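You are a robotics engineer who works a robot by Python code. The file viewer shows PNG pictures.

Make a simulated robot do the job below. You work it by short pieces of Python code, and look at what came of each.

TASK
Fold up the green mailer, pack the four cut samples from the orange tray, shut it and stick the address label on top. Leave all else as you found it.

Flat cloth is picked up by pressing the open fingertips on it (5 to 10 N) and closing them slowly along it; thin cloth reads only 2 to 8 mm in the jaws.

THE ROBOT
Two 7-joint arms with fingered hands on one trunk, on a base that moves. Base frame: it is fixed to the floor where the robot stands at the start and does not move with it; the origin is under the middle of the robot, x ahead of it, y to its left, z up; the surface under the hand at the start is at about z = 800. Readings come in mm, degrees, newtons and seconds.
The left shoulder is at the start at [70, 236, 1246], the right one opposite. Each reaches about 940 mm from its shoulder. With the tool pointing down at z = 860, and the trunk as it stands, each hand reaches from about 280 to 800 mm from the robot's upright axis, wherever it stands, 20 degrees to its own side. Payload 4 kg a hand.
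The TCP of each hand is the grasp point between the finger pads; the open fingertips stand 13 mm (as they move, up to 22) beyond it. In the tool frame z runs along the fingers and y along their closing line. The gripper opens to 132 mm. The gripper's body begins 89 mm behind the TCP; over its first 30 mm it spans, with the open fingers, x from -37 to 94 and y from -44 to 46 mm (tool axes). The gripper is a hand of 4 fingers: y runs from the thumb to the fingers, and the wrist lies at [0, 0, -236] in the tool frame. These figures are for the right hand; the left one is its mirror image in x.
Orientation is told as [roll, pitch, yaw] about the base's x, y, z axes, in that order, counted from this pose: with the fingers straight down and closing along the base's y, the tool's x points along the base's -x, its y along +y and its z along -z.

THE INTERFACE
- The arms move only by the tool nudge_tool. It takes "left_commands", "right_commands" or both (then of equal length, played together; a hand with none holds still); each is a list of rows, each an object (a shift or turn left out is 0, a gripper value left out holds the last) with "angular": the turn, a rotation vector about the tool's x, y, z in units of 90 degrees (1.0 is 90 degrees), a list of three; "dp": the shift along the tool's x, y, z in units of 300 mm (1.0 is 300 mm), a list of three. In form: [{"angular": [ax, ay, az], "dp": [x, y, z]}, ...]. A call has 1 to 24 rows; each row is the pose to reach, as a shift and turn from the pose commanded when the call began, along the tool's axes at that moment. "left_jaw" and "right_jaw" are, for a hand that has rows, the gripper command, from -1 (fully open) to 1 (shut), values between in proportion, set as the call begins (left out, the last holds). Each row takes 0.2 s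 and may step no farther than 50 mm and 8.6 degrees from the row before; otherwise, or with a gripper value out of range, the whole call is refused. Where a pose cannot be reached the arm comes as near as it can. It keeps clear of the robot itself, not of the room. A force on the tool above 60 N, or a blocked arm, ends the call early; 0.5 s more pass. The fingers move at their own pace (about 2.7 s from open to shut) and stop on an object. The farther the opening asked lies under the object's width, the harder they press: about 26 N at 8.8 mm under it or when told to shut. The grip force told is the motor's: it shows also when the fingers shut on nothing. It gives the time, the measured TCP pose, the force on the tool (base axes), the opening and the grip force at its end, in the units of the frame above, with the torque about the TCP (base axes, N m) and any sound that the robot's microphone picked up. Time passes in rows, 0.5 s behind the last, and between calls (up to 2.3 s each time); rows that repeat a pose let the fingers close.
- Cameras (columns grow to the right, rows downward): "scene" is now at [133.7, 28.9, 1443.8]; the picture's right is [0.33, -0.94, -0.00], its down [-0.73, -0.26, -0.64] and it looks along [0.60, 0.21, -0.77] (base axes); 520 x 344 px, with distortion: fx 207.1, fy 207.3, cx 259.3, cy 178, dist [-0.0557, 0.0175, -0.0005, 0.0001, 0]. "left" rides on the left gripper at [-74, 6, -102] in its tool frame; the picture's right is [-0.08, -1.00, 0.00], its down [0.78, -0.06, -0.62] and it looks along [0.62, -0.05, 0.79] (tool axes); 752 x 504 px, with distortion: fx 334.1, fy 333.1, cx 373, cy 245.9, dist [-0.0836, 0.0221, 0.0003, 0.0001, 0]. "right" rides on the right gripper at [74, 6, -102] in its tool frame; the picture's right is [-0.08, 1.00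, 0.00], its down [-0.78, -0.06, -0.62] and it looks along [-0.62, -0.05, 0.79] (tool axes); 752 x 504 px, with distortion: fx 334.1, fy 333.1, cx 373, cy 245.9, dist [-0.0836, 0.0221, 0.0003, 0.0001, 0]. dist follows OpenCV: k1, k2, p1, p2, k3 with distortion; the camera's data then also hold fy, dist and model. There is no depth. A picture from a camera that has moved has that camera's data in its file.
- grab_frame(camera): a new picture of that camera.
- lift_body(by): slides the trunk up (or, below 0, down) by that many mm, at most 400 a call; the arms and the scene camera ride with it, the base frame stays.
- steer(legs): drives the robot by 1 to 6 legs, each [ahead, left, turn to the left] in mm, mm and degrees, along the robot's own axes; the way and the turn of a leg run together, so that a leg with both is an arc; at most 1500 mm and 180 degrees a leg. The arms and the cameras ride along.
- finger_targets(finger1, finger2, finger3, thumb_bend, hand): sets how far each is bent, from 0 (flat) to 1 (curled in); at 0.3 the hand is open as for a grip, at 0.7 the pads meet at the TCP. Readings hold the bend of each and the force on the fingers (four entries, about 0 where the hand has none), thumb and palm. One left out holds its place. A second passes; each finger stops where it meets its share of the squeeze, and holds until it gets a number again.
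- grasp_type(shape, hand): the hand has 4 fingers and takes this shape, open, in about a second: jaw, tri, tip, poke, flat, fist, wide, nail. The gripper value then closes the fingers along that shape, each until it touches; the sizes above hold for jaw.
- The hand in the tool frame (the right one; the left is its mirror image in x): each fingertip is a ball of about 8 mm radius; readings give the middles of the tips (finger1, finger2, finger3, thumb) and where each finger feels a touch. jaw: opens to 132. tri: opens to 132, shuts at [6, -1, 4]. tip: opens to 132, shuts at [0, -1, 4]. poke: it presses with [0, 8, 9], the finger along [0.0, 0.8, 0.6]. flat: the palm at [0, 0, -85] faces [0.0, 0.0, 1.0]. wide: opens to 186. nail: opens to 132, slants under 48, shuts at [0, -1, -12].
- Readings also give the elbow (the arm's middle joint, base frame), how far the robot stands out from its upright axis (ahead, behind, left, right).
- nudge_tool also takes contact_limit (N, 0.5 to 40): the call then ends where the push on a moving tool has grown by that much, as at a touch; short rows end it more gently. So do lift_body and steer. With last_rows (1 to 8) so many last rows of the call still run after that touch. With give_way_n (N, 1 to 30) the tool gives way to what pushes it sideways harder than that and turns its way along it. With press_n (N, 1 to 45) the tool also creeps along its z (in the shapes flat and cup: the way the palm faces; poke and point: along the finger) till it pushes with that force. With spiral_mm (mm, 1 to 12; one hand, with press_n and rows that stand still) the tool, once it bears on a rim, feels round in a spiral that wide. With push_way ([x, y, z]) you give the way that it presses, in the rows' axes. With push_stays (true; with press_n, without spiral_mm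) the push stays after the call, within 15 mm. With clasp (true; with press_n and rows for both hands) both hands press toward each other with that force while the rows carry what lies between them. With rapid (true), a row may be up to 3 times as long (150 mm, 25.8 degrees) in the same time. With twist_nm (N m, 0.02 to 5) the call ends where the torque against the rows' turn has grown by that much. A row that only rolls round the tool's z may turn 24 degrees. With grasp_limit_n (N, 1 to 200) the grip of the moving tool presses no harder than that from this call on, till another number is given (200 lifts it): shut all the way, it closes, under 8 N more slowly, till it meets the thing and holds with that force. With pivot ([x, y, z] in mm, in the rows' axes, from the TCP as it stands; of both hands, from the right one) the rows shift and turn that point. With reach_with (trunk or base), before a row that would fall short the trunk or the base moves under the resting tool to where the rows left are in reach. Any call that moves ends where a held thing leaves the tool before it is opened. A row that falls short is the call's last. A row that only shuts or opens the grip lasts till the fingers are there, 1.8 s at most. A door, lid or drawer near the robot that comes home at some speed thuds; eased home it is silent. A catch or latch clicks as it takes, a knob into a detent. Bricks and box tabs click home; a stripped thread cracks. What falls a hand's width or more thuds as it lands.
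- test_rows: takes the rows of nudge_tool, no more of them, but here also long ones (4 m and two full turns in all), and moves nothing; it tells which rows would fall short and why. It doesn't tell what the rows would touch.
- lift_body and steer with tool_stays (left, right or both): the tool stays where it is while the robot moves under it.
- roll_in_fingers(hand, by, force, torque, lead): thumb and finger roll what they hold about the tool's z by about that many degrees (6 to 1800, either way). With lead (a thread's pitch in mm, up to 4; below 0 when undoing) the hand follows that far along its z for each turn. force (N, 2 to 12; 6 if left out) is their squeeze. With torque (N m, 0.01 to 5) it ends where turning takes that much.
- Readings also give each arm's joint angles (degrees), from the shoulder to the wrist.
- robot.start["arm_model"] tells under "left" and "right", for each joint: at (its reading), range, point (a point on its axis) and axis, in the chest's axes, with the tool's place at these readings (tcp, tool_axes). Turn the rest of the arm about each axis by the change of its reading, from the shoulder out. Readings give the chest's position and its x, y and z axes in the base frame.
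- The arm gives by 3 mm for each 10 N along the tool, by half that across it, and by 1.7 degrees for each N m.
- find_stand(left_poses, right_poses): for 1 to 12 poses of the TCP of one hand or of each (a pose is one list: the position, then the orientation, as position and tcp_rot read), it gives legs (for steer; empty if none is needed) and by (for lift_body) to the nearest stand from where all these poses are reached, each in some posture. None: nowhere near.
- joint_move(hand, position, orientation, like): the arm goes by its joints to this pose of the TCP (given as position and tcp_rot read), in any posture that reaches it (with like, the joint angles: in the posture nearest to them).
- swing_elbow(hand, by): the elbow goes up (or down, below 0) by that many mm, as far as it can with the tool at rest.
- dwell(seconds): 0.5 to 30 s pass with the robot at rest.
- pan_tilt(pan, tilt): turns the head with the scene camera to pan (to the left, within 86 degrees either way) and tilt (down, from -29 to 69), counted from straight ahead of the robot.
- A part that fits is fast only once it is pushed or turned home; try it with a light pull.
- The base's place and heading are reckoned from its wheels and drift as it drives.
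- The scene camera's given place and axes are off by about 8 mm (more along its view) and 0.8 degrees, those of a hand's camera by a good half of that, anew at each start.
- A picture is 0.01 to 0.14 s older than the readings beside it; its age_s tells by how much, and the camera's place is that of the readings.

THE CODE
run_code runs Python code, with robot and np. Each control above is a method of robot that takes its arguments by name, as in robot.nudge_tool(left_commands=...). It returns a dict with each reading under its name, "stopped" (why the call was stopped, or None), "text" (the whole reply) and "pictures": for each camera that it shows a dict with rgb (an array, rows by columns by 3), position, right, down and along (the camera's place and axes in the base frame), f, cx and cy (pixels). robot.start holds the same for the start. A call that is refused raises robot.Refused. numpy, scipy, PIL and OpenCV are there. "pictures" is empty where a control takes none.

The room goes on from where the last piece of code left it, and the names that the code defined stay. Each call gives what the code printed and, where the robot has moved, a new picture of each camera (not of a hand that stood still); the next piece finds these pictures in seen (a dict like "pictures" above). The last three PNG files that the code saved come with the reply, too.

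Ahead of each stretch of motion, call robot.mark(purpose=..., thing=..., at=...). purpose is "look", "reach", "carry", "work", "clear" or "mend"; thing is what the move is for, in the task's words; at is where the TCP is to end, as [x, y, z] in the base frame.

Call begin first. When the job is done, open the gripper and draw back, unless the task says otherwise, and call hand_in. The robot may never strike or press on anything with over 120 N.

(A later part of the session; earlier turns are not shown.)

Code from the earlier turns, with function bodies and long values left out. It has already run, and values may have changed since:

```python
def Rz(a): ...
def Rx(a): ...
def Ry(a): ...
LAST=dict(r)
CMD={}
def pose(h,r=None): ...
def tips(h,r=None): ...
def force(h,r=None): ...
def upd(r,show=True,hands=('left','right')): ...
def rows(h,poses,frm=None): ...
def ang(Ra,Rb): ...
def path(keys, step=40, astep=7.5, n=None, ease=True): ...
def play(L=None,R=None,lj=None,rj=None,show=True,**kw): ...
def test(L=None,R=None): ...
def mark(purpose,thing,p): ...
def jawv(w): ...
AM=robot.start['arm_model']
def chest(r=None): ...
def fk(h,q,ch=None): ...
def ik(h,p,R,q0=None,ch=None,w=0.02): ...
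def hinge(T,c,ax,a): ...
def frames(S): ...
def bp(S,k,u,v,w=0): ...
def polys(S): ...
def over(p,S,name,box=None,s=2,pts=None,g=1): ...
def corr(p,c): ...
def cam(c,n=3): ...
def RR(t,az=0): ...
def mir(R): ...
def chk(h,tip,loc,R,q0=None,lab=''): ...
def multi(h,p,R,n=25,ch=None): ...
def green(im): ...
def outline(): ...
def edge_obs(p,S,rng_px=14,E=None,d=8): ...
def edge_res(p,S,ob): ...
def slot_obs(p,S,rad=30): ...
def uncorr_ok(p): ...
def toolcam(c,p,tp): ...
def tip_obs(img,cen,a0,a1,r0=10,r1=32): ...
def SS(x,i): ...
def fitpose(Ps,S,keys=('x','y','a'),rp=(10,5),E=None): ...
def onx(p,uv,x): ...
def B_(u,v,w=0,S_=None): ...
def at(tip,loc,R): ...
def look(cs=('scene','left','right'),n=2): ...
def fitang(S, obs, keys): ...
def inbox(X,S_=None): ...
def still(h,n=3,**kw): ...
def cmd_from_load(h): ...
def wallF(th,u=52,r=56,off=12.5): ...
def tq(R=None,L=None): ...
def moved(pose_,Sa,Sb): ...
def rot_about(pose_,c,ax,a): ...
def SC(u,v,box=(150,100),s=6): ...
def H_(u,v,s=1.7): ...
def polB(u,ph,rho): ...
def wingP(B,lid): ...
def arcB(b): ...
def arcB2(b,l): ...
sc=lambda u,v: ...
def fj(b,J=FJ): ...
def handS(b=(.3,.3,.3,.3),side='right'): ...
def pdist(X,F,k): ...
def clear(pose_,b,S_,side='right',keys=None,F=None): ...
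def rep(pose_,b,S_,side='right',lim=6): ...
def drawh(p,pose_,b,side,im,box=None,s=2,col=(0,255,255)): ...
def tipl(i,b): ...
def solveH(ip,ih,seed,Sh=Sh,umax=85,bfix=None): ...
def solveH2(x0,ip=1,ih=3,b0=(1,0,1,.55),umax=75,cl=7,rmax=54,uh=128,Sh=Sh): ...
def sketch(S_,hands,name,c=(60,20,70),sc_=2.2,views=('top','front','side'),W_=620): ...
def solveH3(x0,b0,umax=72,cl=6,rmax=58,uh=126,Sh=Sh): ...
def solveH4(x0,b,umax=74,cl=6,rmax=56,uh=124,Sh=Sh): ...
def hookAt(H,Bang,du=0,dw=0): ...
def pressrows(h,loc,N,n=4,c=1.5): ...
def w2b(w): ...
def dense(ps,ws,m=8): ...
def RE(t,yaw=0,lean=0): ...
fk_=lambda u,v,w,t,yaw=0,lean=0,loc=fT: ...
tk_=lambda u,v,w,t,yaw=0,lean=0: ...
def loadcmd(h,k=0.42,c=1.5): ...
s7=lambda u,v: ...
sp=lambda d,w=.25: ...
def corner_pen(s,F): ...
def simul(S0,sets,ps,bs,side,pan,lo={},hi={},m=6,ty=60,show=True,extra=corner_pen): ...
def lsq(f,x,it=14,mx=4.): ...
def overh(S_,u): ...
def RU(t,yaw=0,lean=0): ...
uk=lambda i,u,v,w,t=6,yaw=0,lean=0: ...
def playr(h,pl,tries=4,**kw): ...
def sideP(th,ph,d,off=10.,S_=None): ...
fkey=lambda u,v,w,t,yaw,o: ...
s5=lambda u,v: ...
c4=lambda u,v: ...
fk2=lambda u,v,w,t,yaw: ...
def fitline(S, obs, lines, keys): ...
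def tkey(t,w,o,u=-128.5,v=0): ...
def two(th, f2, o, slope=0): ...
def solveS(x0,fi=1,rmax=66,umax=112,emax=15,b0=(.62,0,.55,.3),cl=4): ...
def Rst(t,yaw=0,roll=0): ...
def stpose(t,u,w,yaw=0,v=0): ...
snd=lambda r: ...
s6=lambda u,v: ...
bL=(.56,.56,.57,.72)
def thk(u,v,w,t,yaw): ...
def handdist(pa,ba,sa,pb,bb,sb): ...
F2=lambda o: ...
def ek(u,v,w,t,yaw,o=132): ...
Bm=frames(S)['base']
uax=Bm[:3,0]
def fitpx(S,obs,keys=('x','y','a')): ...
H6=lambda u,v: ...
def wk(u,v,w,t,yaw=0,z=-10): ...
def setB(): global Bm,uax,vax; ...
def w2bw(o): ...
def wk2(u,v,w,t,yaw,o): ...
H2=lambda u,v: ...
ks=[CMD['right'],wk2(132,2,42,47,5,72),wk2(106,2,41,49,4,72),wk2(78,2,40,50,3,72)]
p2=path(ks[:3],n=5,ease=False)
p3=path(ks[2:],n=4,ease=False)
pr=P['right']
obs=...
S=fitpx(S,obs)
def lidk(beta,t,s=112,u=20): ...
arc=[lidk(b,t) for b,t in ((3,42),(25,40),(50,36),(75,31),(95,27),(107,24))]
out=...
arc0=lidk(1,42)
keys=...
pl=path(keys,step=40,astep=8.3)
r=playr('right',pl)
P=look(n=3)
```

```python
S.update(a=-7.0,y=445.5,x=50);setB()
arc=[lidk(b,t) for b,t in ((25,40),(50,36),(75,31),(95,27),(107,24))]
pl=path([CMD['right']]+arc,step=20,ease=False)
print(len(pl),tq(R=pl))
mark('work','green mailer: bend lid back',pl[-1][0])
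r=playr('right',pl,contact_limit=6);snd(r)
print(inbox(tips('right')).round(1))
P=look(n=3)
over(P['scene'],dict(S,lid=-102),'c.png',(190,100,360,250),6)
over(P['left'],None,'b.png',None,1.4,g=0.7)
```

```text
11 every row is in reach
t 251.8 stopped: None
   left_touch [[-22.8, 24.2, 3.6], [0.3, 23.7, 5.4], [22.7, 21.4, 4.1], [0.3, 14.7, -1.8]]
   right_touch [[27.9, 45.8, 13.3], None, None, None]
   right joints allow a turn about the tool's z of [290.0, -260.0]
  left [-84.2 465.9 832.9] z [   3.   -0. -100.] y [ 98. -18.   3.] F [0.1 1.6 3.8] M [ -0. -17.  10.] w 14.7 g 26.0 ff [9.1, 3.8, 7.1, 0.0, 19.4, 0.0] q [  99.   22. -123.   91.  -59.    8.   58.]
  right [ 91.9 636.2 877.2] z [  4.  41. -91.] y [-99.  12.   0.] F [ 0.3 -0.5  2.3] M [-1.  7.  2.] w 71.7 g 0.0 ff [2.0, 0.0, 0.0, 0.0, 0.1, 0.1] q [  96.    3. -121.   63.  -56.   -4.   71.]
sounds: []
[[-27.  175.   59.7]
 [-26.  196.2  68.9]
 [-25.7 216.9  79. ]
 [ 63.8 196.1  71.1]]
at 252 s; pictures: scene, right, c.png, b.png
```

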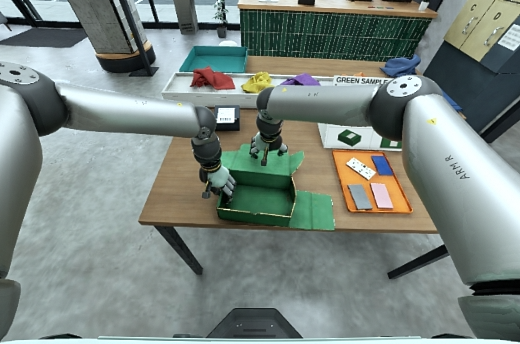

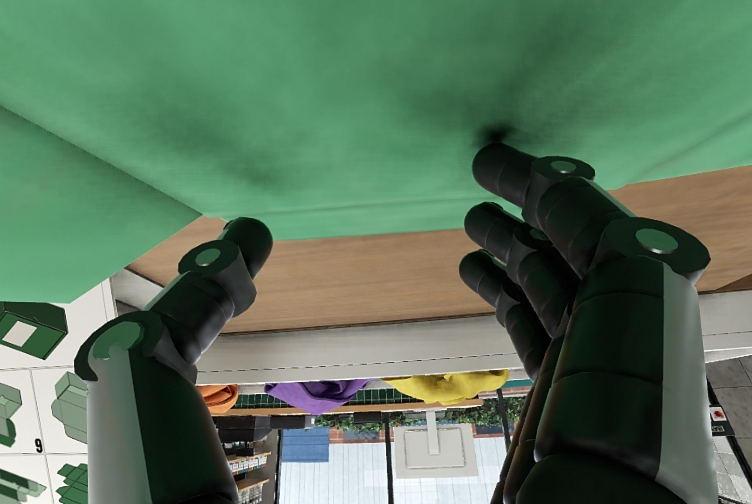

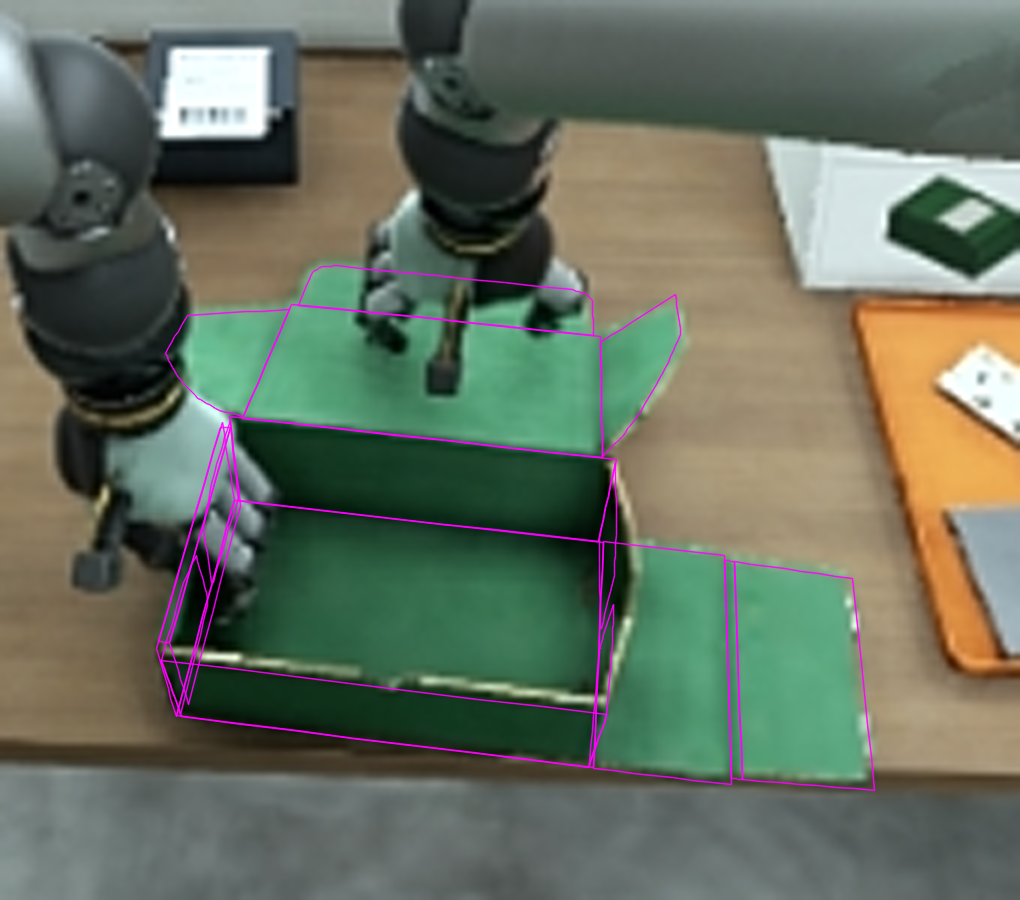

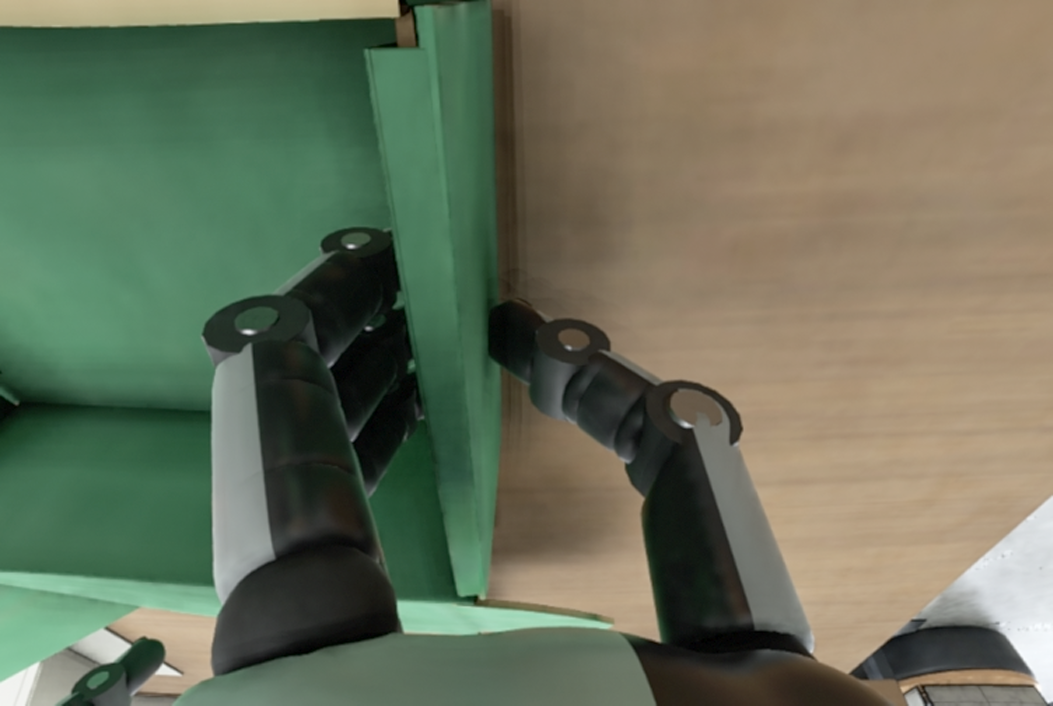

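```python
Sg=dict(S,a=-9.5,x=48,y=432,lid=-45,eFR=88,eBR=88,F=86,B=85)
print(overh(Sg,250),overh(Sg,200))
def rk(i,u,v,w,t,yaw=-90,ro=0,o=132,S_=None):
    S_=S_ or S;b=w2bw(o);R=frames(S_)['base'][:3,:3]@Ry(ro)@Rst(t,yaw)
    return at(B_(u,v,w,S_),tipl(i,(b,)*4),R)
def sidekeys(S_):
    K=[(2,248,-66,-20,70,-104,0,132),(2,247,-65,20,69,-104,0,132),(2,236,-58,64,66,-102,0,132),(2,212,-30,97,58,-96,0,132),(2,175,-10,126,50,-90,0,132),
       (0,135,-32,116,44,-90,0,132),(0,102,-32,122,40,-90,4,100),(0,79,-32,110,37,-90,10,68),(0,67,-32,88,35,-90,15,48),(0,66,-32,64,35,-90,13,48),(0,67,-32,44,35,-90,6,48)]
    return [rk(*k,S_=S_) for k in K],[w2bw(k[-1]) for k in K]
ks,bs=sidekeys(Sg)
out=simul(Sg,{'R':0,'Rs':0,'Ri':0},ks,bs,'right',['R','Rs','Ri'],hi={'R':91,'Rs':136,'Ri':136},m=12,extra=None)
for k,b,s in zip(ks[1:],bs[1:],out): print(inbox(k[0]+k[1]@tipl(3,(b,)*4),Sg).round(),rep(k,(b,)*4,s,lim=9))
print(rep(ks[0],(.3,)*4,Sg,lim=25))
```

```text
35.94320153850458 29.071621087622816
0 [316. -95.   0.] {'R': 12, 'Rs': 5, 'Ri': 4} | Ri/f3d 0
1 [305. -87.  45.] {'R': 26, 'Rs': 12, 'Ri': 11} | Ri/f3d 0
2 [284. -54.  80.] {'R': 35, 'Rs': 19, 'Ri': 18} | Ri/f3d 0, Ri/f3m 0
3 [249. -29. 112.] {'R': 55, 'Rs': 19, 'Ri': 17} | Ri/f1T -0, Ri/f1d 1, Ri/f2T 0, Ri/f3T 0
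4 [209. -19. 136.] {'R': 62, 'Rs': 33, 'Ri': 31} | Ri/f1T -0
5 [160. -18. 137.] {'R': 7, 'Rs': 0, 'Ri': 0} | 
6 [124. -17. 120.] {'R': 7, 'Rs': 0, 'Ri': 0} | 
7 [103. -16.  96.] {'R': 7, 'Rs': 0, 'Ri': 0} | 
8 [102. -16.  73.] {'R': 7, 'Rs': 0, 'Ri': 0} | 
9 [102. -16.  58.] {'R': 7, 'Rs': 0, 'Ri': 0} | 
set {'R': 7, 'Rs': 0, 'Ri': 0}
[ 390. -110.   -1.] Ri/f3T 4, Ri/f3d 0
[381. -99.  43.] Ri/f3T 5, Ri/f3d 0, Ri/f3m 9
[360. -58.  78.] Ri/f2T 6, Ri/f2d 5, Ri/f2m 5, Ri/f3T 1, Ri/f3d 0, Ri/f3m 0
[325. -25. 109.] Ri/f1T -0, Ri/f1d 1, Ri/f1m 8, Ri/f2T 0, Ri/f2d 1, Ri/f2m 8, Ri/f3T 0, Ri/f3d 1, Ri/f3m 9
[285. -16. 132.] Ri/f1T -0, Ri/f1d 4
[219. -15. 129.] 
[167. -14. 109.] 
[136. -13.  84.] 
[135. -13.  62.] eFR/thT 6
[136. -13.  50.] eFR/thT 7
Ri/f3T 10, Ri/f3d 6, Ri/f3m 17, table/f3T 21
at 252 s; pictures: none, as the robot has not moved
```

```python
def sidekeys(S_):
    K=[(2,244,-66,-20,70,-104,0,132),(2,243,-65,18,69,-104,0,132),(2,230,-57,62,66,-102,0,132),(0,204,-44,58,56,-97,8,100),(0,175,-26,82,42,-92,20,60),
       (0,145,-20,100,30,-90,30,33),(0,110,-18,105,22,-90,35,33),(0,96,-18,98,20,-90,36,33),(0,88,-18,87,20,-90,35,33),(0,83,-18,68,20,-90,25,33),(0,82,-18,50,20,-90,14,33)]
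    return [rk(*k,S_=S_) for k in K],[w2bw(k[-1]) for k in K]
ks,bs=sidekeys(Sg)
out=simul(Sg,{'R':0,'Rs':0,'Ri':0},ks,bs,'right',['R','Rs','Ri'],hi={'R':91,'Rs':136,'Ri':136},m=12,extra=None,ty=68)
for k,b,s in zip(ks[1:],bs[1:],out): print(inbox(k[0]+k[1]@tipl(3,(b,)*4),Sg).round(),rep(k,(b,)*4,s,lim=9))
```

```text
0 [312. -95.  -2.] {'R': 12, 'Rs': 5, 'Ri': 4} | Ri/f3d 0
1 [299. -86.  43.] {'R': 28, 'Rs': 12, 'Ri': 11} | Ri/f3d -0
2 [264. -42.  72.] {'R': 37, 'Rs': 20, 'Ri': 20} | Ri/f1m 1, Ri/f2m 0, Ri/f3m 0
3 [218. -14.  87.] {'R': 57, 'Rs': 21, 'Ri': 18} | Ri/f1d -0, Ri/f1m 0
4 [175.  -3. 101.] {'R': 72, 'Rs': 22, 'Ri': 18} | Ri/f1T -0, Ri/f1d -0
5 [138.   1. 101.] {'R': 91, 'Rs': 22, 'Ri': 18} | Ri/f1T -0
6 [124.   2.  93.] {'R': 91, 'Rs': 38, 'Ri': 32} | Ri/f1T -1
7 [116.   2.  83.] {'R': 84, 'Rs': 52, 'Ri': 49} | R/thT -0, Ri/f1T -1
8 [111.   2.  69.] {'R': 85, 'Rs': 64, 'Ri': 63} | R/thT -1, Ri/f1T -1
9 [109.   2.  56.] {'R': 83, 'Rs': 69, 'Ri': 75} | R/thT -1, Ri/f1T -1
set {'R': 23, 'Rs': 1, 'Ri': 7}
[ 386. -110.   -3.] Ri/f3T 4, Ri/f3d 0
[375. -98.  41.] Ri/f3T 4, Ri/f3d -0, Ri/f3m 8
[323. -46.  61.] Ri/f1T 8, Ri/f1d 2, Ri/f1m 1, Ri/f2T 8, Ri/f2d 2, Ri/f2m 0, Ri/f2p 8, Ri/f3T 8, Ri/f3d 2, Ri/f3m 0, Ri/f3p 6
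[255. -12.  69.] Rs/f1T 7, Ri/f1T 3, Ri/f1d -0, Ri/f1m 0, Ri/f2d 7, Ri/f2m 7
[196.  -0.  84.] Ri/f1T -0, Ri/f1d -0, Ri/f1m 7, Ri/f2T 9, Ri/f2d 9
[158.   3.  82.] Ri/f1T -0, Ri/f1d 2, Ri/f2T 8
[143.   3.  74.] Ri/f1T -1, Ri/f1d 5, Ri/f2T 7
[136.   3.  64.] eBR/thT 8, R/thT -0, R/thd 6, Rs/thT 6, Ri/f1T -1, Ri/f1d 5, Ri/f2T 5
[134.   3.  53.] eBR/thT 6, eFR/thT 9, R/thT -1, R/thd 5, Ri/f1T -1, Ri/f1d 5, Ri/f2T 4, Ri/f3T 8
[135.   3.  45.] eBR/thT 6, R/thT -1, R/thd 4, Ri/f1T -1, Ri/f1d 5, Ri/f2T 3, Ri/f3T 7
at 252 s; pictures: none, as the robot has not moved
```

```python
def sidekeys(S_):
    K=[(2,244,-66,-20,70,-104,0,132),(2,243,-65,18,69,-104,0,132),(2,230,-57,62,66,-102,0,132),(0,204,-44,58,56,-97,8,100),(0,175,-26,82,42,-92,20,60),
       (0,145,-20,100,30,-90,30,28),(0,110,-18,105,22,-90,35,28),(0,96,-18,98,20,-90,36,28),(0,89,-18,87,20,-90,35,28),(0,84,-18,68,20,-90,25,28),(0,83,-18,50,20,-90,14,28)]
    return [rk(*k,S_=S_) for k in K],[w2bw(k[-1]) for k in K]
pre=rk(2,246,-100,-18,70,-104,S_=Sg)
keys=[CMD['right'],lidk(80,28),lidk(50,36),wk2(50,85,196,42,-90,100),wk2(150,5,185,48,-94,132),wk2(265,-90,125,58,-100,132),rk(2,252,-122,40,67,-103,S_=Sg),pre]
pl=path(keys,step=42)
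for i,q in enumerate(pl): print(i,inbox(q[0]).round(),rep(q,(.4,)*4,dict(Sg,lid=-40),lim=10)[:90])
print(tq(R=pl))
pL,RL=CMD['left'];qL=(pL+[0,-10,2],Rz(-2)@RL)
ll=[(pL,RL)]*4+path([(pL,RL),qL],n=5)
print(len(pl))
```

```text
0 [ 20. 193. 102.] lid/body 6, lid/f1m 0, lid/f1p -9, lid/f2m 8, lid/f2p -11, lid/f3p -12, lid/thp -9, tuck/b
1 [ 20. 181. 134.] lid/f1d 2, lid/f1m -9, lid/f2d 8, lid/f2m -9, lid/f2p 9, lid/f3m -8, lid/f3p 4, lid/thm -1
2 [ 20. 157. 162.] lid/f1T -9, lid/f1d -2, lid/f2T -7, lid/f2d -6, lid/f3T -3, lid/f3d -9, lid/thT -4, lid/th
3 [ 30. 124. 186.] 
4 [ 47.  86. 199.] 
5 [ 72.  55. 198.] 
6 [111.  28. 194.] 
7 [150.   0. 188.] 
8 [187. -28. 177.] 
9 [223. -55. 159.] 
10 [253. -82. 138.] 
11 [ 274. -110.  114.] 
12 [ 294. -143.   85.] 
13 [ 308. -169.   53.] 
14 [ 314. -179.   22.] 
15 [ 313. -173.   -8.] 
16 [ 308. -157.  -38.] 
right hand would fall short: row 10, 11, 12, 13, 14, 15, 16, 17 (row 10: joint 4, 5 at its end (1 is at the shoulder); short by 46.0 mm and 3.0 degrees; another posture o
17
at 252 s; pictures: scene
```

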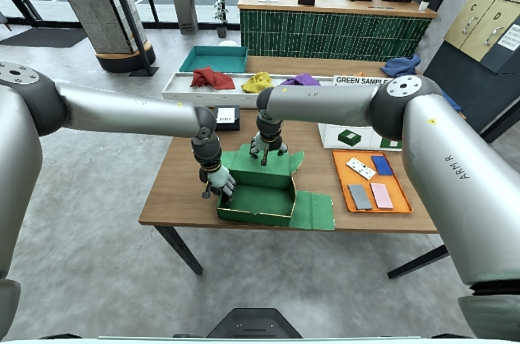

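```python
ks,bs=sidekeys(Sg)
for dz in (0,80,130,180):
    sh=np.array([286,-17,1246+dz])
    print(dz,[int(np.linalg.norm(q[0]-236*q[1][:,2]-sh)) for q in pl[::2]+ks])
```

```text
0 [597, 530, 439, 354, 277, 243, 264, 332, 406, 415, 375, 326, 294, 301, 328, 358, 370, 375, 382, 395]
80 [620, 550, 458, 381, 319, 305, 339, 411, 485, 492, 452, 401, 361, 357, 374, 400, 412, 419, 424, 435]
130 [638, 567, 476, 405, 352, 348, 388, 460, 535, 541, 501, 449, 406, 396, 408, 432, 444, 451, 455, 466]
180 [660, 588, 499, 433, 389, 393, 436, 510, 584, 591, 550, 498, 451, 437, 446, 467, 479, 486, 490, 500]
at 252 s; pictures: none, as the robot has not moved
```

```python
p,R=pose('right')
mark('clear','green mailer: lid',p+[0,0,130])
r=robot.lift_body(by=130,tool_stays='left');upd(r);snd(r)
CMD['right']=pose('right');CMD['left']=loadcmd('left')
print(inbox(tips('right')).round(1))
pre=rk(2,246,-100,-18,70,-104,S_=Sg)
keys=[CMD['right'],wk2(30,150,212,32,-90,80),wk2(70,80,205,40,-91,100),wk2(160,0,180,48,-95,132),wk2(265,-90,115,58,-100,132),rk(2,252,-118,36,67,-103,S_=Sg),pre]
pl=path(keys,step=42)
print(len(pl),tq(R=pl))
ks,bs=sidekeys(Sg)
print(tq(R=keys[1:]+ks))
P=look(('scene',),3);over(P['scene'],dict(S,lid=-48),'c.png',(190,110,360,260),6)
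```

```text
t 254.3 stopped: None
   left_touch [[-22.5, 25.1, 4.3], [0.2, 24.2, 5.2], [22.8, 22.8, 3.6], [0.0, 15.0, -1.4]]
  left [-84.8 466.2 832.6] z [   3.   -0. -100.] y [ 98. -18.   3.] F [-0.2 -0.1  5.8] M [ -2. -24.   2.] w 14.7 g 25.9 ff [8.7, 3.9, 7.7, 0.0, 21.0, 0.0] q [  85.   17. -128.   76.  -49.    4.   52.]
  right [  92.   635.2 1004.4] z [  5.  41. -91.] y [-99.  12.   0.] F [ 0.3  1.1 -0.1] M [ 1. -0. -1.] w 71.9 g 0.2 ff [0.1, 0.0, 0.1, 0.0, 0.0, 0.0] q [  97.    3. -121.   64.  -56.   -4.   72.]
sounds: []
[[-25.  173.9 186.7]
 [-25.8 195.3 196. ]
 [-25.5 215.9 206.1]
 [ 64.  195.  198.4]]
15 right hand would fall short: row 13 (row 13: joint 3, 6 at its end (1 is at the shoulder); short by 12.0 mm and 3.0 degrees; another posture of the arm reaches the last p
right hand would fall short: row 11, 12, 13, 14, 15, 16, 17 (row 11: joint 3 at its end (1 is at the shoulder); short by 43.0 mm and 15.0 degrees; another posture of the
at 254 s; pictures: scene, right, c.png
```

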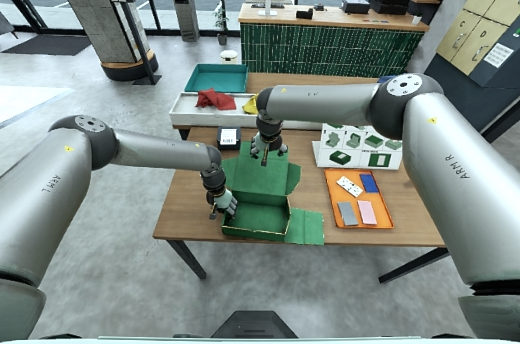

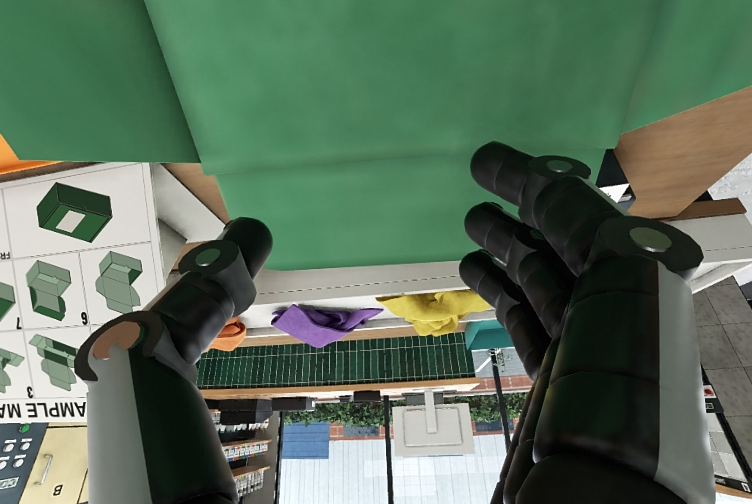

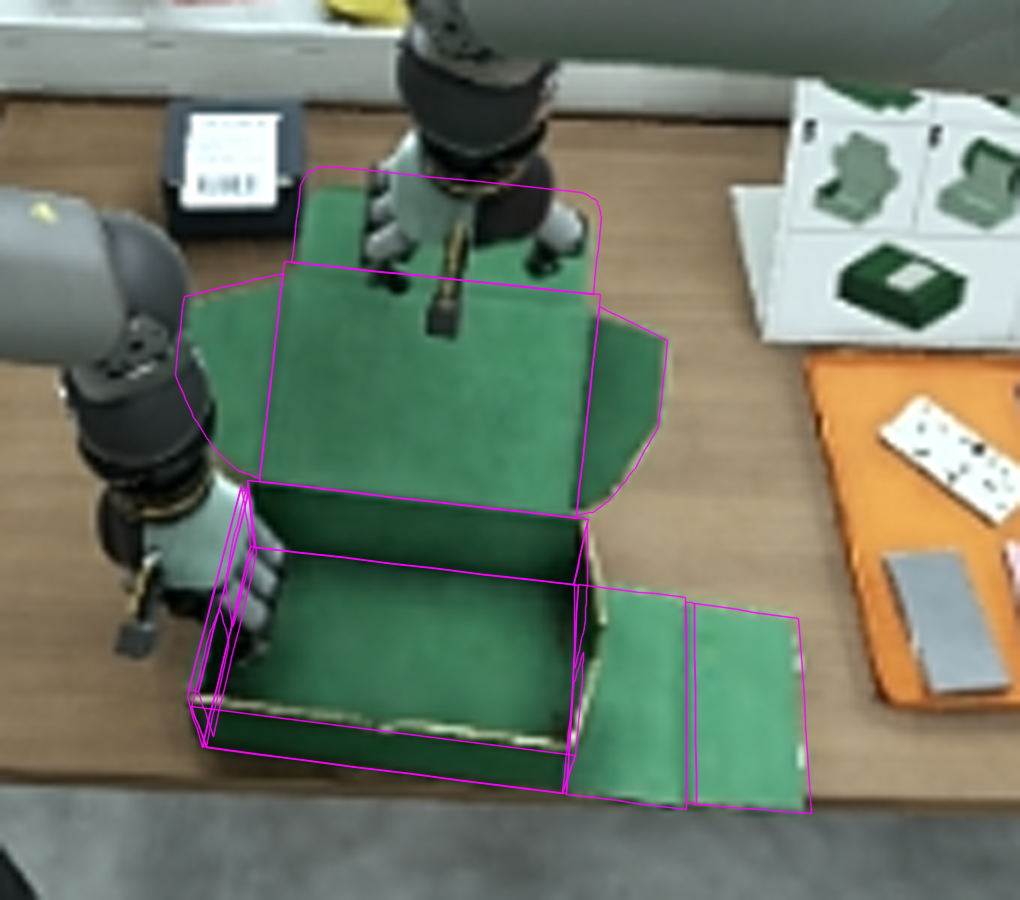

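```python
S.update(lid=-48,tuck=-6);Sg.update(lid=-48,tuck=-6)
print(np.array(AM['right']['range']))
print(robot.test_rows(right_commands=rows('right',pl))['text'][:900])
q=np.array(LAST['right_joint angles'],float)
for k in pl[::2]+ks:
    q,e=ik('right',*k,q0=q);print(q.round(),round(e,1),fk('right',q)[2][3].round())
```

```text
[[ -66.  170.]
 [ -23.  147.]
 [-147.  147.]
 [   2.  144.]
 [ -84.   84.]
 [-115.  115.]
 [-172.  172.]]
right hand would fall short: row 13 (row 13: joint 3, 6 at its end (1 is at the shoulder); short by 12.0 mm and 3.0 degrees; another posture of the arm reaches the last pose; with reach_with the robot looks for a place from which the rows are in reach)
right fingertips at the last pose, as now bent (base frame): [[1123.0, -425.0, 745.0], [1126.0, -417.0, 767.0], [1128.0, -410.0, 788.0], [1211.0, -445.0, 768.0]]
[  93.    9. -110.   75.  -63.  -20.   73.] 0.0 [ 313.  333. 1384.]
[  96.   14. -116.   98.  -66.  -35.   92.] 0.0 [ 342.  328. 1400.]
[ 100.   12. -128.  115.  -71.  -46.  116.] 0.0 [ 333.  328. 1419.]
[ 100.   -3. -147.  125.  -82.  -53.  156.] 0.2 [ 249.  330. 1411.]
[  58.   47. -111.  129.  -55. -100.   80.] 0.0 [ 520.  199. 1231.]
[  55.   41. -128.  122.  -53. -114.   97.] 0.1 [ 496.  201. 1201.]
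[  53.   28. -147.  109.  -28. -115.   97.] 9.4 [ 434.  222. 1169.]
[  41.   24. -135.   88.  -47. -114.  112.] 0.0 [ 408.  181. 1116.]
[  43.   24. -133.   85.  -54. -111.  117.] 0.0 [ 403.  191. 1121.]
[  47.   29. -133.   97.  -49. -113.  109.] 0.0 [ 434.  201. 1146.]
[  53.   34. -131.  109.  -51. -113.  103.] 0.0 [ 462.  211. 1178.]
[  70.   30. -137.  117.  -69.  -95.  127.] 0.1 [ 442.  269. 1248.]
[  43.   62. -103.  122.   22.  -52.    9.] 0.0 [ 578.  110. 1233.]
[ 44.  63. -88. 120. -11. -36.  33.] 0.0 [ 581.  115. 1245.]
[ 45.  59. -82. 115. -22. -26.  41.] 0.0 [ 567.  133. 1233.]
[ 43.  56. -79. 112. -25. -24.  40.] 0.0 [ 557.  138. 1221.]
[ 41.  54. -78. 111. -26. -26.  39.] 0.0 [ 549.  140. 1209.]
[ 43.  48. -77. 109. -37. -36.  43.] 0.0 [ 523.  166. 1196.]
[ 49.  40. -80. 105. -51. -45.  53.] 0.0 [ 485.  204. 1192.]
at 254 s; pictures: scene
```

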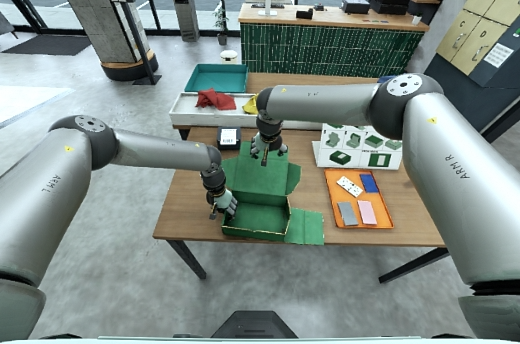

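```python
def postures(h,k,n=40,seed=0):
    rg=np.array(AM[h]['range']);rs=np.random.RandomState(seed);o=[]
    for i in range(n):
        q0=rg[:,0]+(rg[:,1]-rg[:,0])*(.1+.8*rs.rand(7));q,e=ik(h,*k,q0=q0,w=0.05)
        if e<1 and not any(np.abs(q-x).max()<12 for x in o): o.append(q)
    mid=rg.mean(1);hw=(rg[:,1]-rg[:,0])/2
    return sorted(o,key=lambda q:(((q-mid)/hw)**4).sum())
for q in postures('right',pre): print(q.round(),fk('right',q)[2][3].round())
print()
for q in postures('right',ks[-1]): print(q.round(),fk('right',q)[2][3].round())
```

```text
[-34.  11. -28.  87.  52.   8. -65.] [ 336. -182. 1075.]
[-27.  19. -42.  85.  65.   0. -58.] [ 377. -149. 1068.]
[-39.  -3.  -8.  90.  30.  17. -78.] [ 261. -208. 1087.]
[  40.   24. -134.   88.  -49. -115.  113.] [ 409.  179. 1114.]

[ 47.  40. -78. 105. -52. -46.  52.] [ 484.  199. 1186.]
[ 33.  37. -59. 104. -57. -52.  42.] [ 472.  158. 1138.]
[  65.   39. -102.  106.  -44.  -40.   63.] [ 479.  246. 1249.]
[ 23.  32. -45. 104. -61. -57.  33.] [ 450.  124. 1102.]
[ 11.  21. -26. 104. -63. -66.  17.] [ 399.   75. 1059.]
[  1.   8. -12. 105. -53. -74. -10.] [ 329.   24. 1033.]
[ -3.   2.  -8. 106. -39. -77. -29.] [ 296.   -0. 1029.]
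[ -6.  -3.  -9. 108. -15. -79. -55.] [ 264.  -21. 1029.]
[ -7.  -7. -11. 108.   7. -79. -77.] [ 239.  -27. 1032.]
at 254 s; pictures: none, as the robot has not moved
```

```python
def sidekeys(S_):
    K=[(2,240,-64,-19,64,-62,0,28),(2,239,-63,18,64,-62,0,28),(2,228,-54,60,62,-64,0,28),(0,205,-42,56,55,-70,8,28),(0,176,-26,82,42,-78,20,28),
       (0,145,-20,100,30,-86,30,28),(0,110,-18,105,22,-90,35,28),(0,96,-18,98,20,-90,36,28),(0,89,-18,87,20,-90,35,28),(0,84,-18,68,20,-90,25,28),(0,83,-18,50,20,-90,14,28)]
    return [rk(*k,S_=S_) for k in K],[w2bw(k[-1]) for k in K]
ks,bs=sidekeys(Sg)
out=simul(Sg,{'R':0,'Rs':0,'Ri':0},ks,bs,'right',['R','Rs','Ri'],hi={'R':91,'Rs':136,'Ri':136},m=12,extra=None,ty=68)
for k,b,s in zip(ks[1:],bs[1:],out): print(inbox(k[0]+k[1]@tipl(3,(b,)*4),Sg).round(),rep(k,(b,)*4,s,lim=9))
print(rep(ks[0],(bs[0],)*4,Sg,lim=25))
pre=rk(2,248,-98,-17,64,-62,o=28,S_=Sg)
keys=[CMD['right'],wk2(35,150,210,30,-84,60),wk2(85,80,200,34,-74,40),wk2(175,0,165,42,-64,28),wk2(250,-85,95,52,-60,28),rk(2,254,-112,34,61,-61,o=28,S_=Sg),pre]
pl=path(keys,step=42)
print(len(pl),tq(R=pl));print(tq(R=keys[1:]+ks))
q=np.array(LAST['right_joint angles'],float)
for k in pl[::2]+ks:
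    q,e=ik('right',*k,q0=q);print(q.round(),round(e,1),fk('right',q)[2][3].round())
```

```text
0 [266. -65.  -0.] {'R': 14, 'Rs': 5, 'Ri': 4} | Ri/f3d 0
1 [255. -58.  42.] {'R': 31, 'Rs': 12, 'Ri': 11} | Ri/f3d -0
2 [226. -26.  75.] {'R': 43, 'Rs': 22, 'Ri': 21} | Ri/f3d -0, Ri/f3m -0
3 [201.  -8.  93.] {'R': 59, 'Rs': 20, 'Ri': 17} | Ri/f1d -0
4 [171.  -1. 103.] {'R': 72, 'Rs': 23, 'Ri': 19} | Ri/f1T -0, Ri/f1d -0
5 [136.   1. 103.] {'R': 91, 'Rs': 22, 'Ri': 18} | Ri/f1T -0
6 [122.   2.  95.] {'R': 91, 'Rs': 38, 'Ri': 32} | Ri/f1T -1
7 [115.   2.  84.] {'R': 87, 'Rs': 52, 'Ri': 48} | R/thT -0, Ri/f1T -1
8 [110.   2.  70.] {'R': 88, 'Rs': 65, 'Ri': 63} | R/thT -1, Ri/f1T -1
9 [108.   2.  57.] {'R': 87, 'Rs': 72, 'Ri': 74} | R/thT -1, Ri/f1T -1
set {'R': 23, 'Rs': 4, 'Ri': 6}
[286. -50.  -2.] Ri/f3T 6, Ri/f3d 0
[275. -43.  40.] Ri/f3d -0, Ri/f3m 3
[247. -14.  69.] Ri/f1d 7, Ri/f1m 7, Ri/f2d 3, Ri/f2m 3, Ri/f3d -0, Ri/f3m -0, Ri/f3p 8
[221.   0.  82.] Rs/f1T 9, Ri/f1T 7, Ri/f1d -0, Ri/f1m 1, Ri/f2d 3, Ri/f2m 5, Ri/f3d 6, Ri/f3m 8
[190.   3.  88.] Ri/f1T -0, Ri/f1d -0, Ri/f1m 7, Ri/f2T 8, Ri/f2d 8
[154.   3.  85.] Ri/f1T -0, Ri/f1d 2, Ri/f2T 8
[139.   3.  77.] Ri/f1T -1, Ri/f1d 5, Ri/f2T 7
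[132.   3.  67.] eBR/thT 5, eFR/thT 9, R/thT -0, R/thd 6, Rs/thT 5, Rs/thd 9, Ri/f1T -1, Ri/f1d 5, Ri/f2T 5
[130.   3.  56.] eBR/thT 3, eBR/thd 9, eFR/thT 6, R/thT -1, R/thd 5, Ri/f1T -1, Ri/f1d 5, Ri/f2T 3, Ri/f2d 9, Ri/f3T 7
[131.   3.  47.] eBR/thT 3, eBR/thd 8, eFR/thT 6, R/thT -1, R/thd 4, Ri/f1T -1, Ri/f1d 5, Ri/f2T 2, Ri/f2d 8, Ri/f3T 5
Rs/f3d 24, Ri/f3T 8, Ri/f3d 4, Ri/f3m 11, table/f3T 18, table/f3d 24, table/thT 13, table/thd 14
14 every row is in reach
every row is in reach
[  92.   11. -109.   75.  -62.  -19.   67.] 0.0 [ 325.  332. 1381.]
[  90.   25. -107.   99.  -61.  -32.   65.] 0.0 [ 404.  313. 1369.]
[ 77.  44. -98. 118. -54. -46.  46.] 0.0 [ 503.  250. 1311.]
[ 54.  65. -91. 128. -17. -49.   2.] 0.0 [ 587.  127. 1274.]
[ 29.  74. -91. 128.  23. -34. -33.] 0.0 [ 611.   45. 1267.]
[  8.  69. -88. 117.  44. -17. -46.] 0.0 [ 600.    7. 1227.]
[ -4.  58. -80. 100.  50.  -5. -46.] 0.0 [ 564.  -23. 1167.]
[ -1.  51. -75.  90.  45.  -2. -43.] 0.0 [ 537.  -13. 1135.]
[ -3.  56. -72.  99.  44.  -5. -45.] 0.0 [ 556.  -18. 1156.]
[ -3.  59. -70. 109.  43. -15. -48.] 0.0 [ 570.  -16. 1174.]
[  2.  59. -67. 116.  35. -27. -39.] 0.0 [ 570.    3. 1175.]
[  9.  61. -61. 120.  10. -37. -11.] 0.0 [ 577.   29. 1190.]
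[ 17.  60. -55. 119. -19. -34.  20.] 0.0 [ 572.   61. 1193.]
[ 23.  54. -54. 114. -33. -29.  33.] 0.0 [ 553.   90. 1179.]
[ 24.  52. -54. 111. -35. -27.  33.] 0.0 [ 543.   98. 1170.]
[ 24.  50. -55. 110. -35. -29.  32.] 0.0 [ 535.  102. 1162.]
[ 30.  44. -59. 108. -44. -40.  36.] 0.0 [ 510.  131. 1153.]
[ 41.  39. -69. 105. -54. -48.  47.] 0.0 [ 481.  181. 1164.]
at 254 s; pictures: scene
```

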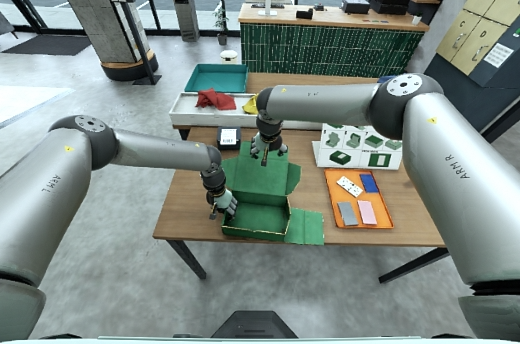

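```python
RLv=np.array([[0,1,0],[1,0,0],[0,0,-1.]])  # left hand vertical, y=+u
def lk(loc,u,v,w,lean=0,t=0,yaw=0,S_=None):
    S_=S_ or S;return at(B_(u,v,w,S_),loc,frames(S_)['base'][:3,:3]@Rz(yaw)@Ry(-lean)@Rx(t)@RLv)
print((Bm[:3,:3].T@pose('left')[1]).round(2))
THc=np.array([0,-10,4.])
hold=lk(THc,-24,0,12,24,S_=Sg)
print(rep(hold,(.7,)*4,Sg,'left',lim=25))
print([handdist(k,(b,)*4,'right',hold,(.7,)*4,'left')[0] for k,b in zip(ks,bs)],[rep(hold,(.7,)*4,s,'left',lim=25) for s in out[-4:]])
pL,RL=CMD['left'];qL=(pL+[0,-10,3],Rz(-2)@RL)
ll=path([(pL,RL),qL],n=5)
mark('reach','green mailer: right side wall, at the table edge',pl[-1][0])
r=play(L=ll,R=pl,rj=1-2*28/186);snd(r)
P=look(n=3)
over(P['right'],Sg,'a.png',None,1.4,g=0.7)
over(P['scene'],Sg,'c.png',(190,120,360,270),6)
```

```text
[[ 0.1  1.   0. ]
 [ 1.  -0.1 -0. ]
 [ 0.   0.  -1. ]]
base/f1T 10, base/f1d 16, base/f2T 10, base/f2d 16, base/f3T 10, base/f3d 16, base/thT 3, base/thd 3, base/thm 12, F/cam 24, Ls/body 19, Ls/thp 19, Li/body 19, Li/thp 19, table/f1T 12, table/f1d 18, table/f2T 12, table/f2d 18, table/f3T 12, table/f3d 18, table/thT 5, table/thd 5, table/thm 14
[222, 216, 203, 176, 151, 128, 96, 81, 71, 59, 51] ['base/f1T 10, base/f1d 16, base/f2T 10, base/f2d 16, base/f3T 10, base/f3d 16, base/thT 3, base/thd 3, base/thm 12, F/cam 24, Ls/body 19, Ls/thp 19, Li/body 19, Li/thp 19, table/f1T 12, table/f1d 18, table/f2T 12, table/f2d 18, table/f3T 12, table/f3d 18, table/thT 5, table/thd 5, table/thm 14', 'base/f1T 10, base/f1d 16, base/f2T 10, base/f2d 16, base/f3T 10, base/f3d 16, base/thT 3, base/thd 3, base/thm 12, F/cam 24, Ls/body 19, Ls/thp 19, Li/body 19, Li/thp 19, table/f1T 12, table/f1d 18, table/f2T 12, table/f2d 18, table/f3T 12, table/f3d 18, table/thT 5, table/thd 5, table/thm 14', 'base/f1T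 10, base/f1d 16, base/f2T 10, base/f2d 16, base/f3T 10, base/f3d 16, base/thT 3, base/thd 3, base/thm 12, F/cam 24, Ls/body 19, Ls/thp 19, Li/body 19, Li/thp 19, table/f1T 12, table/f1d 18, table/f2T 12, table/f2d 18, table/f3T 12, table/f3d 18, table/thT 5, table/thd 5, table/thm 14', 'base/f1T 10, base/f1d 16, base/f2T 10, base/f2d 16, base/f3T 10, base/f3d 16, base/thT 3, base/thd 3, base/thm 12, F/cam 24, Ls/body 19, Ls/thp 19, Li/body 19, Li/thp 19, table/f1T 12, table/f1d 18, table/f2T 12, table/f2d 18, table/f3T 12, table/f3d 18, table/thT 5, table/thd 5, table/thm 14']
t 258.1 stopped: None
   left_touch [[-22.9, 25.1, 3.5], [0.1, 24.0, 5.0], [23.0, 22.0, 3.4], [0.1, 13.9, -2.3]]
   left joints allow a turn about the tool's z of [230.0, -140.0]
   right joints allow a turn about the tool's z of [220.0, -140.0]
  left [-82.4 456.3 835.3] z [   2.   -0. -100.] y [ 97. -22.   2.] F [-0.5  1.2  0.2] M [  1. -11.   5.] w 14.2 g 25.7 ff [8.3, 3.6, 7.5, 0.0, 19.4, 0.0] q [  83.   18. -125.   78.  -51.    2.   50.]
  right [303.1 290.4 770.8] z [-28.  85. -44.] y [-95. -32.  -0.] F [-0.6 -1.1 -0.3] M [ 1. -2.  2.] w 28.9 g 0.2 ff [0.0, 0.0, 0.0, 0.0, 0.0, 0.0] q [  22.   50. -117.   88.   68.  -13.  -32.]
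sounds: []
at 258 s; pictures: scene, right, left, a.png, c.png
```

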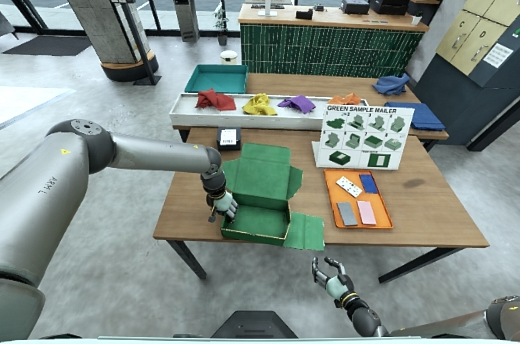

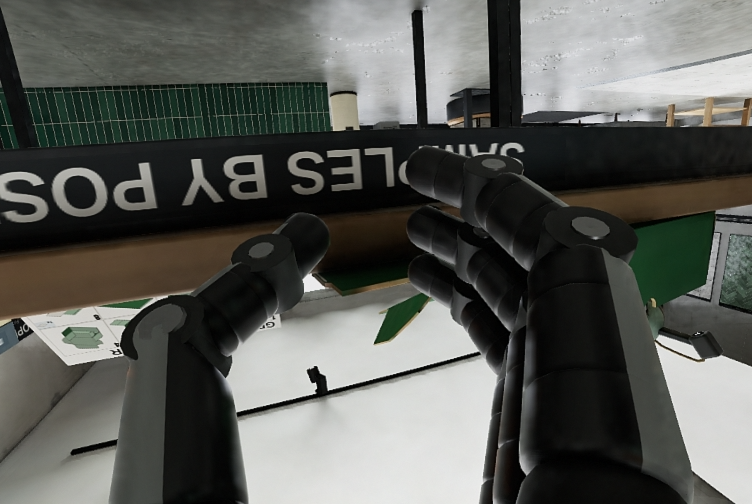

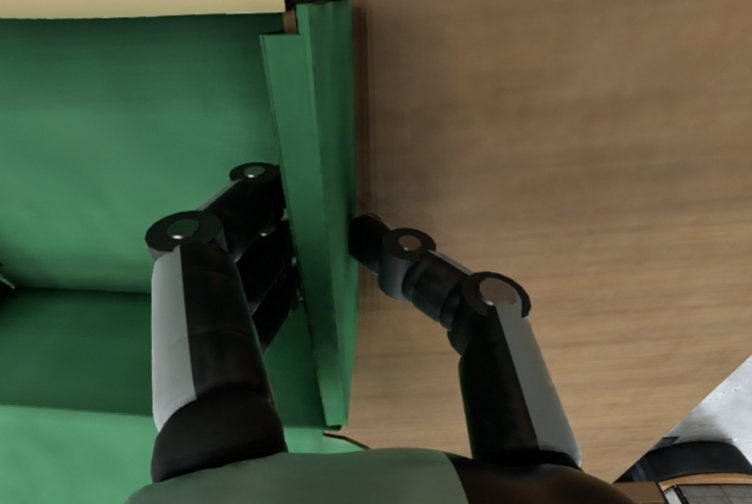

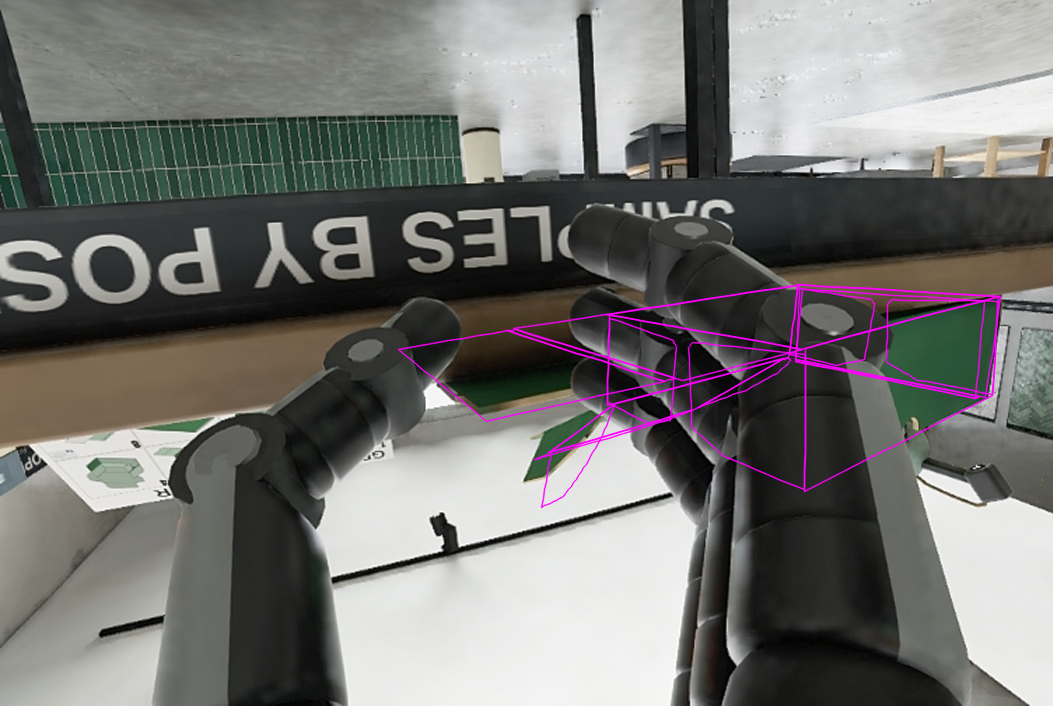

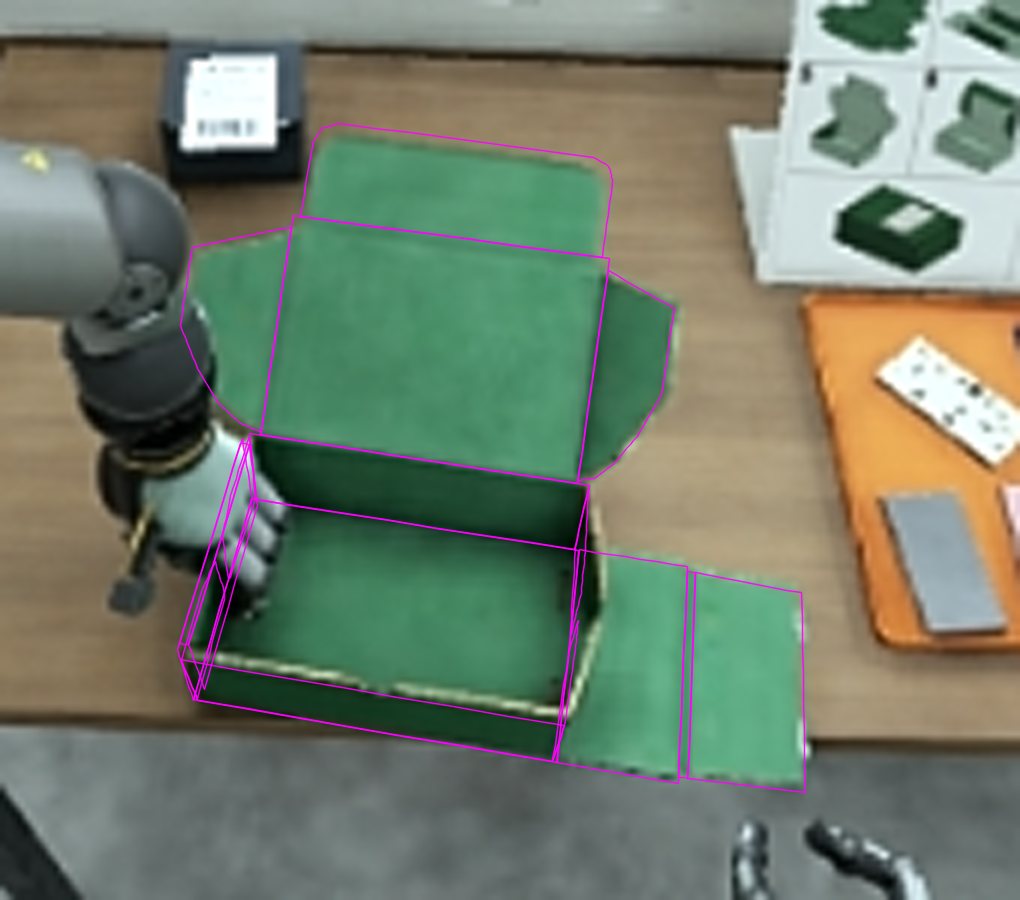

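```python
S=dict(Sg,x=49,y=434.5,a=-8.7,tuck=-10,eFR=77,eBR=77);setB();print(overh(S,240))
CMD['left']=pose('left');pL,RL=CMD['left']
up=(pL+uax*5+[0,0,62],RL)
hold=lk(THc,-24,0,13,24)
l1=[(pL+uax*1,RL),(pL+uax*3+[0,0,3],RL)]+path([(pL+uax*3+[0,0,3],RL),up],n=3,ease=False)
l2=path([up,lk([0,0,4],-92,0,112,5),lk([0,0,4],-52,0,98,14),lk([0,0,4],-24,0,55,21),hold],step=22)
for q in l1: print(rep(q,(.52,)*4,S,'left',lim=4))
for i,q in enumerate(l2): print(i,rep(q,(min(.7,.52+.035*i),)*4,S,'left',lim=8))
print(tq(L=l1+l2))
mark('clear','green mailer: left wall',up[0])
r=playr('left',l1,lj=jawv(56))
mark('reach','green mailer: floor, to hold it down',hold[0])
r=playr('left',l2,lj=1)
pw=[float(x) for x in hold[1].T@np.array([0,0,-1.])]
mark('work','green mailer: hold it down',hold[0]-[0,0,4])
r=play(L=[CMD['left']]*5,press_n=24,push_way=pw,push_stays=True);snd(r)
print(inbox(tips('left')).round(1))
P=look(n=3)
over(P['left'],S,'a.png',None,1.4,g=0.7)
over(P['scene'],S,'c.png',(190,120,360,270),6)
```

```text
28.84841960382181





0 
1 
2 
3 
4 
5 
6 
7 base/thT 4, base/thd 4, table/thT 6, table/thd 6
every row is in reach
t 259.6 stopped: None
   left joints allow a turn about the tool's z of [240.0, -130.0]
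  left [-77.1 453.4 898.7] z [   2.   -0. -100.] y [ 97. -22.   2.] F [-1.  -0.1 -0.2] M [-4. -1.  2.] w 64.3 g 0.1 ff [0.1, 0.0, 0.0, 0.1, 0.0, 0.1] q [  90.   21. -122.   86.  -57.    2.   53.]
  right [302.8 290.2 770.9] z [-28.  85. -44.] y [-95. -32.  -0.] F [-0.6 -0.3  0.4] M [-8.  2.  0.] w 28.9 g 0.1 ff [0.0, 0.0, 0.0, 0.0, 0.1, 0.0] q [  22.   50. -117.   88.   68.  -13.  -33.]
t 261.8 stopped: None
   left_touch [None, None, None, [0.2, -28.7, 12.1]]
   left joints allow a turn about the tool's z of [240.0, -170.0]
  left [ 29.8 436.8 825.8] z [ 40.  -6. -92.] y [ 91. -14.  40.] F [-4.2 -0.4  5.8] M [ 1. 24.  2.] w 33.2 g 0.1 ff [0.1, 0.0, 0.0, 0.0, 7.4, 0.0] q [  74.   20. -116.   75.  -39.    9.   48.]
  right [301.5 287.9 771.2] z [-29.  85. -44.] y [-95. -32.  -0.] F [0.2 0.1 0.9] M [-6.  1. -1.] w 28.9 g 0.0 ff [0.0, 0.0, 0.0, 0.0, 0.0, 0.0] q [  22.   50. -117.   88.   68.  -14.  -33.]
t 263.3 stopped: None
   left_mean force [-8.37, -2.46, 17.04]
   left_still pressing with 24
   left_touch [None, [1.0, -3.4, 2.0], [23.3, -4.6, 2.4], [-1.2, -21.2, 10.1]]
   right_mean force [-0.04, 0.07, 0.04]
   left joints allow a turn about the tool's z of [240.0, -200.0]
  left [ 29.8 440.4 819. ] z [ 39.  -5. -92.] y [ 91. -14.  39.] F [-8.3 -0.9 15.7] M [ 1. 41.  2.] w 15.8 g 6.7 ff [0.2, 0.8, 0.5, 0.0, 20.1, 0.1] q [  74.   19. -116.   74.  -39.    9.   48.]
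  right [301.6 288.3 771.1] z [-29.  85. -44.] y [-95. -32.  -0.] F [-0.4 -1.1 -0.1] M [-4.  1.  0.] w 28.9 g 0.0 ff [0.1, 0.0, 0.0, 0.1, 0.1, 0.0] q [  22.   50. -117.   88.   68.  -14.  -33.]
sounds: []
[[-12.8 -20.4  13.8]
 [-14.3   3.2  12.5]
 [-15.5  25.7  12.5]
 [-38.6   2.9   7.6]]
at 263 s; pictures: scene, left, a.png, c.png
```

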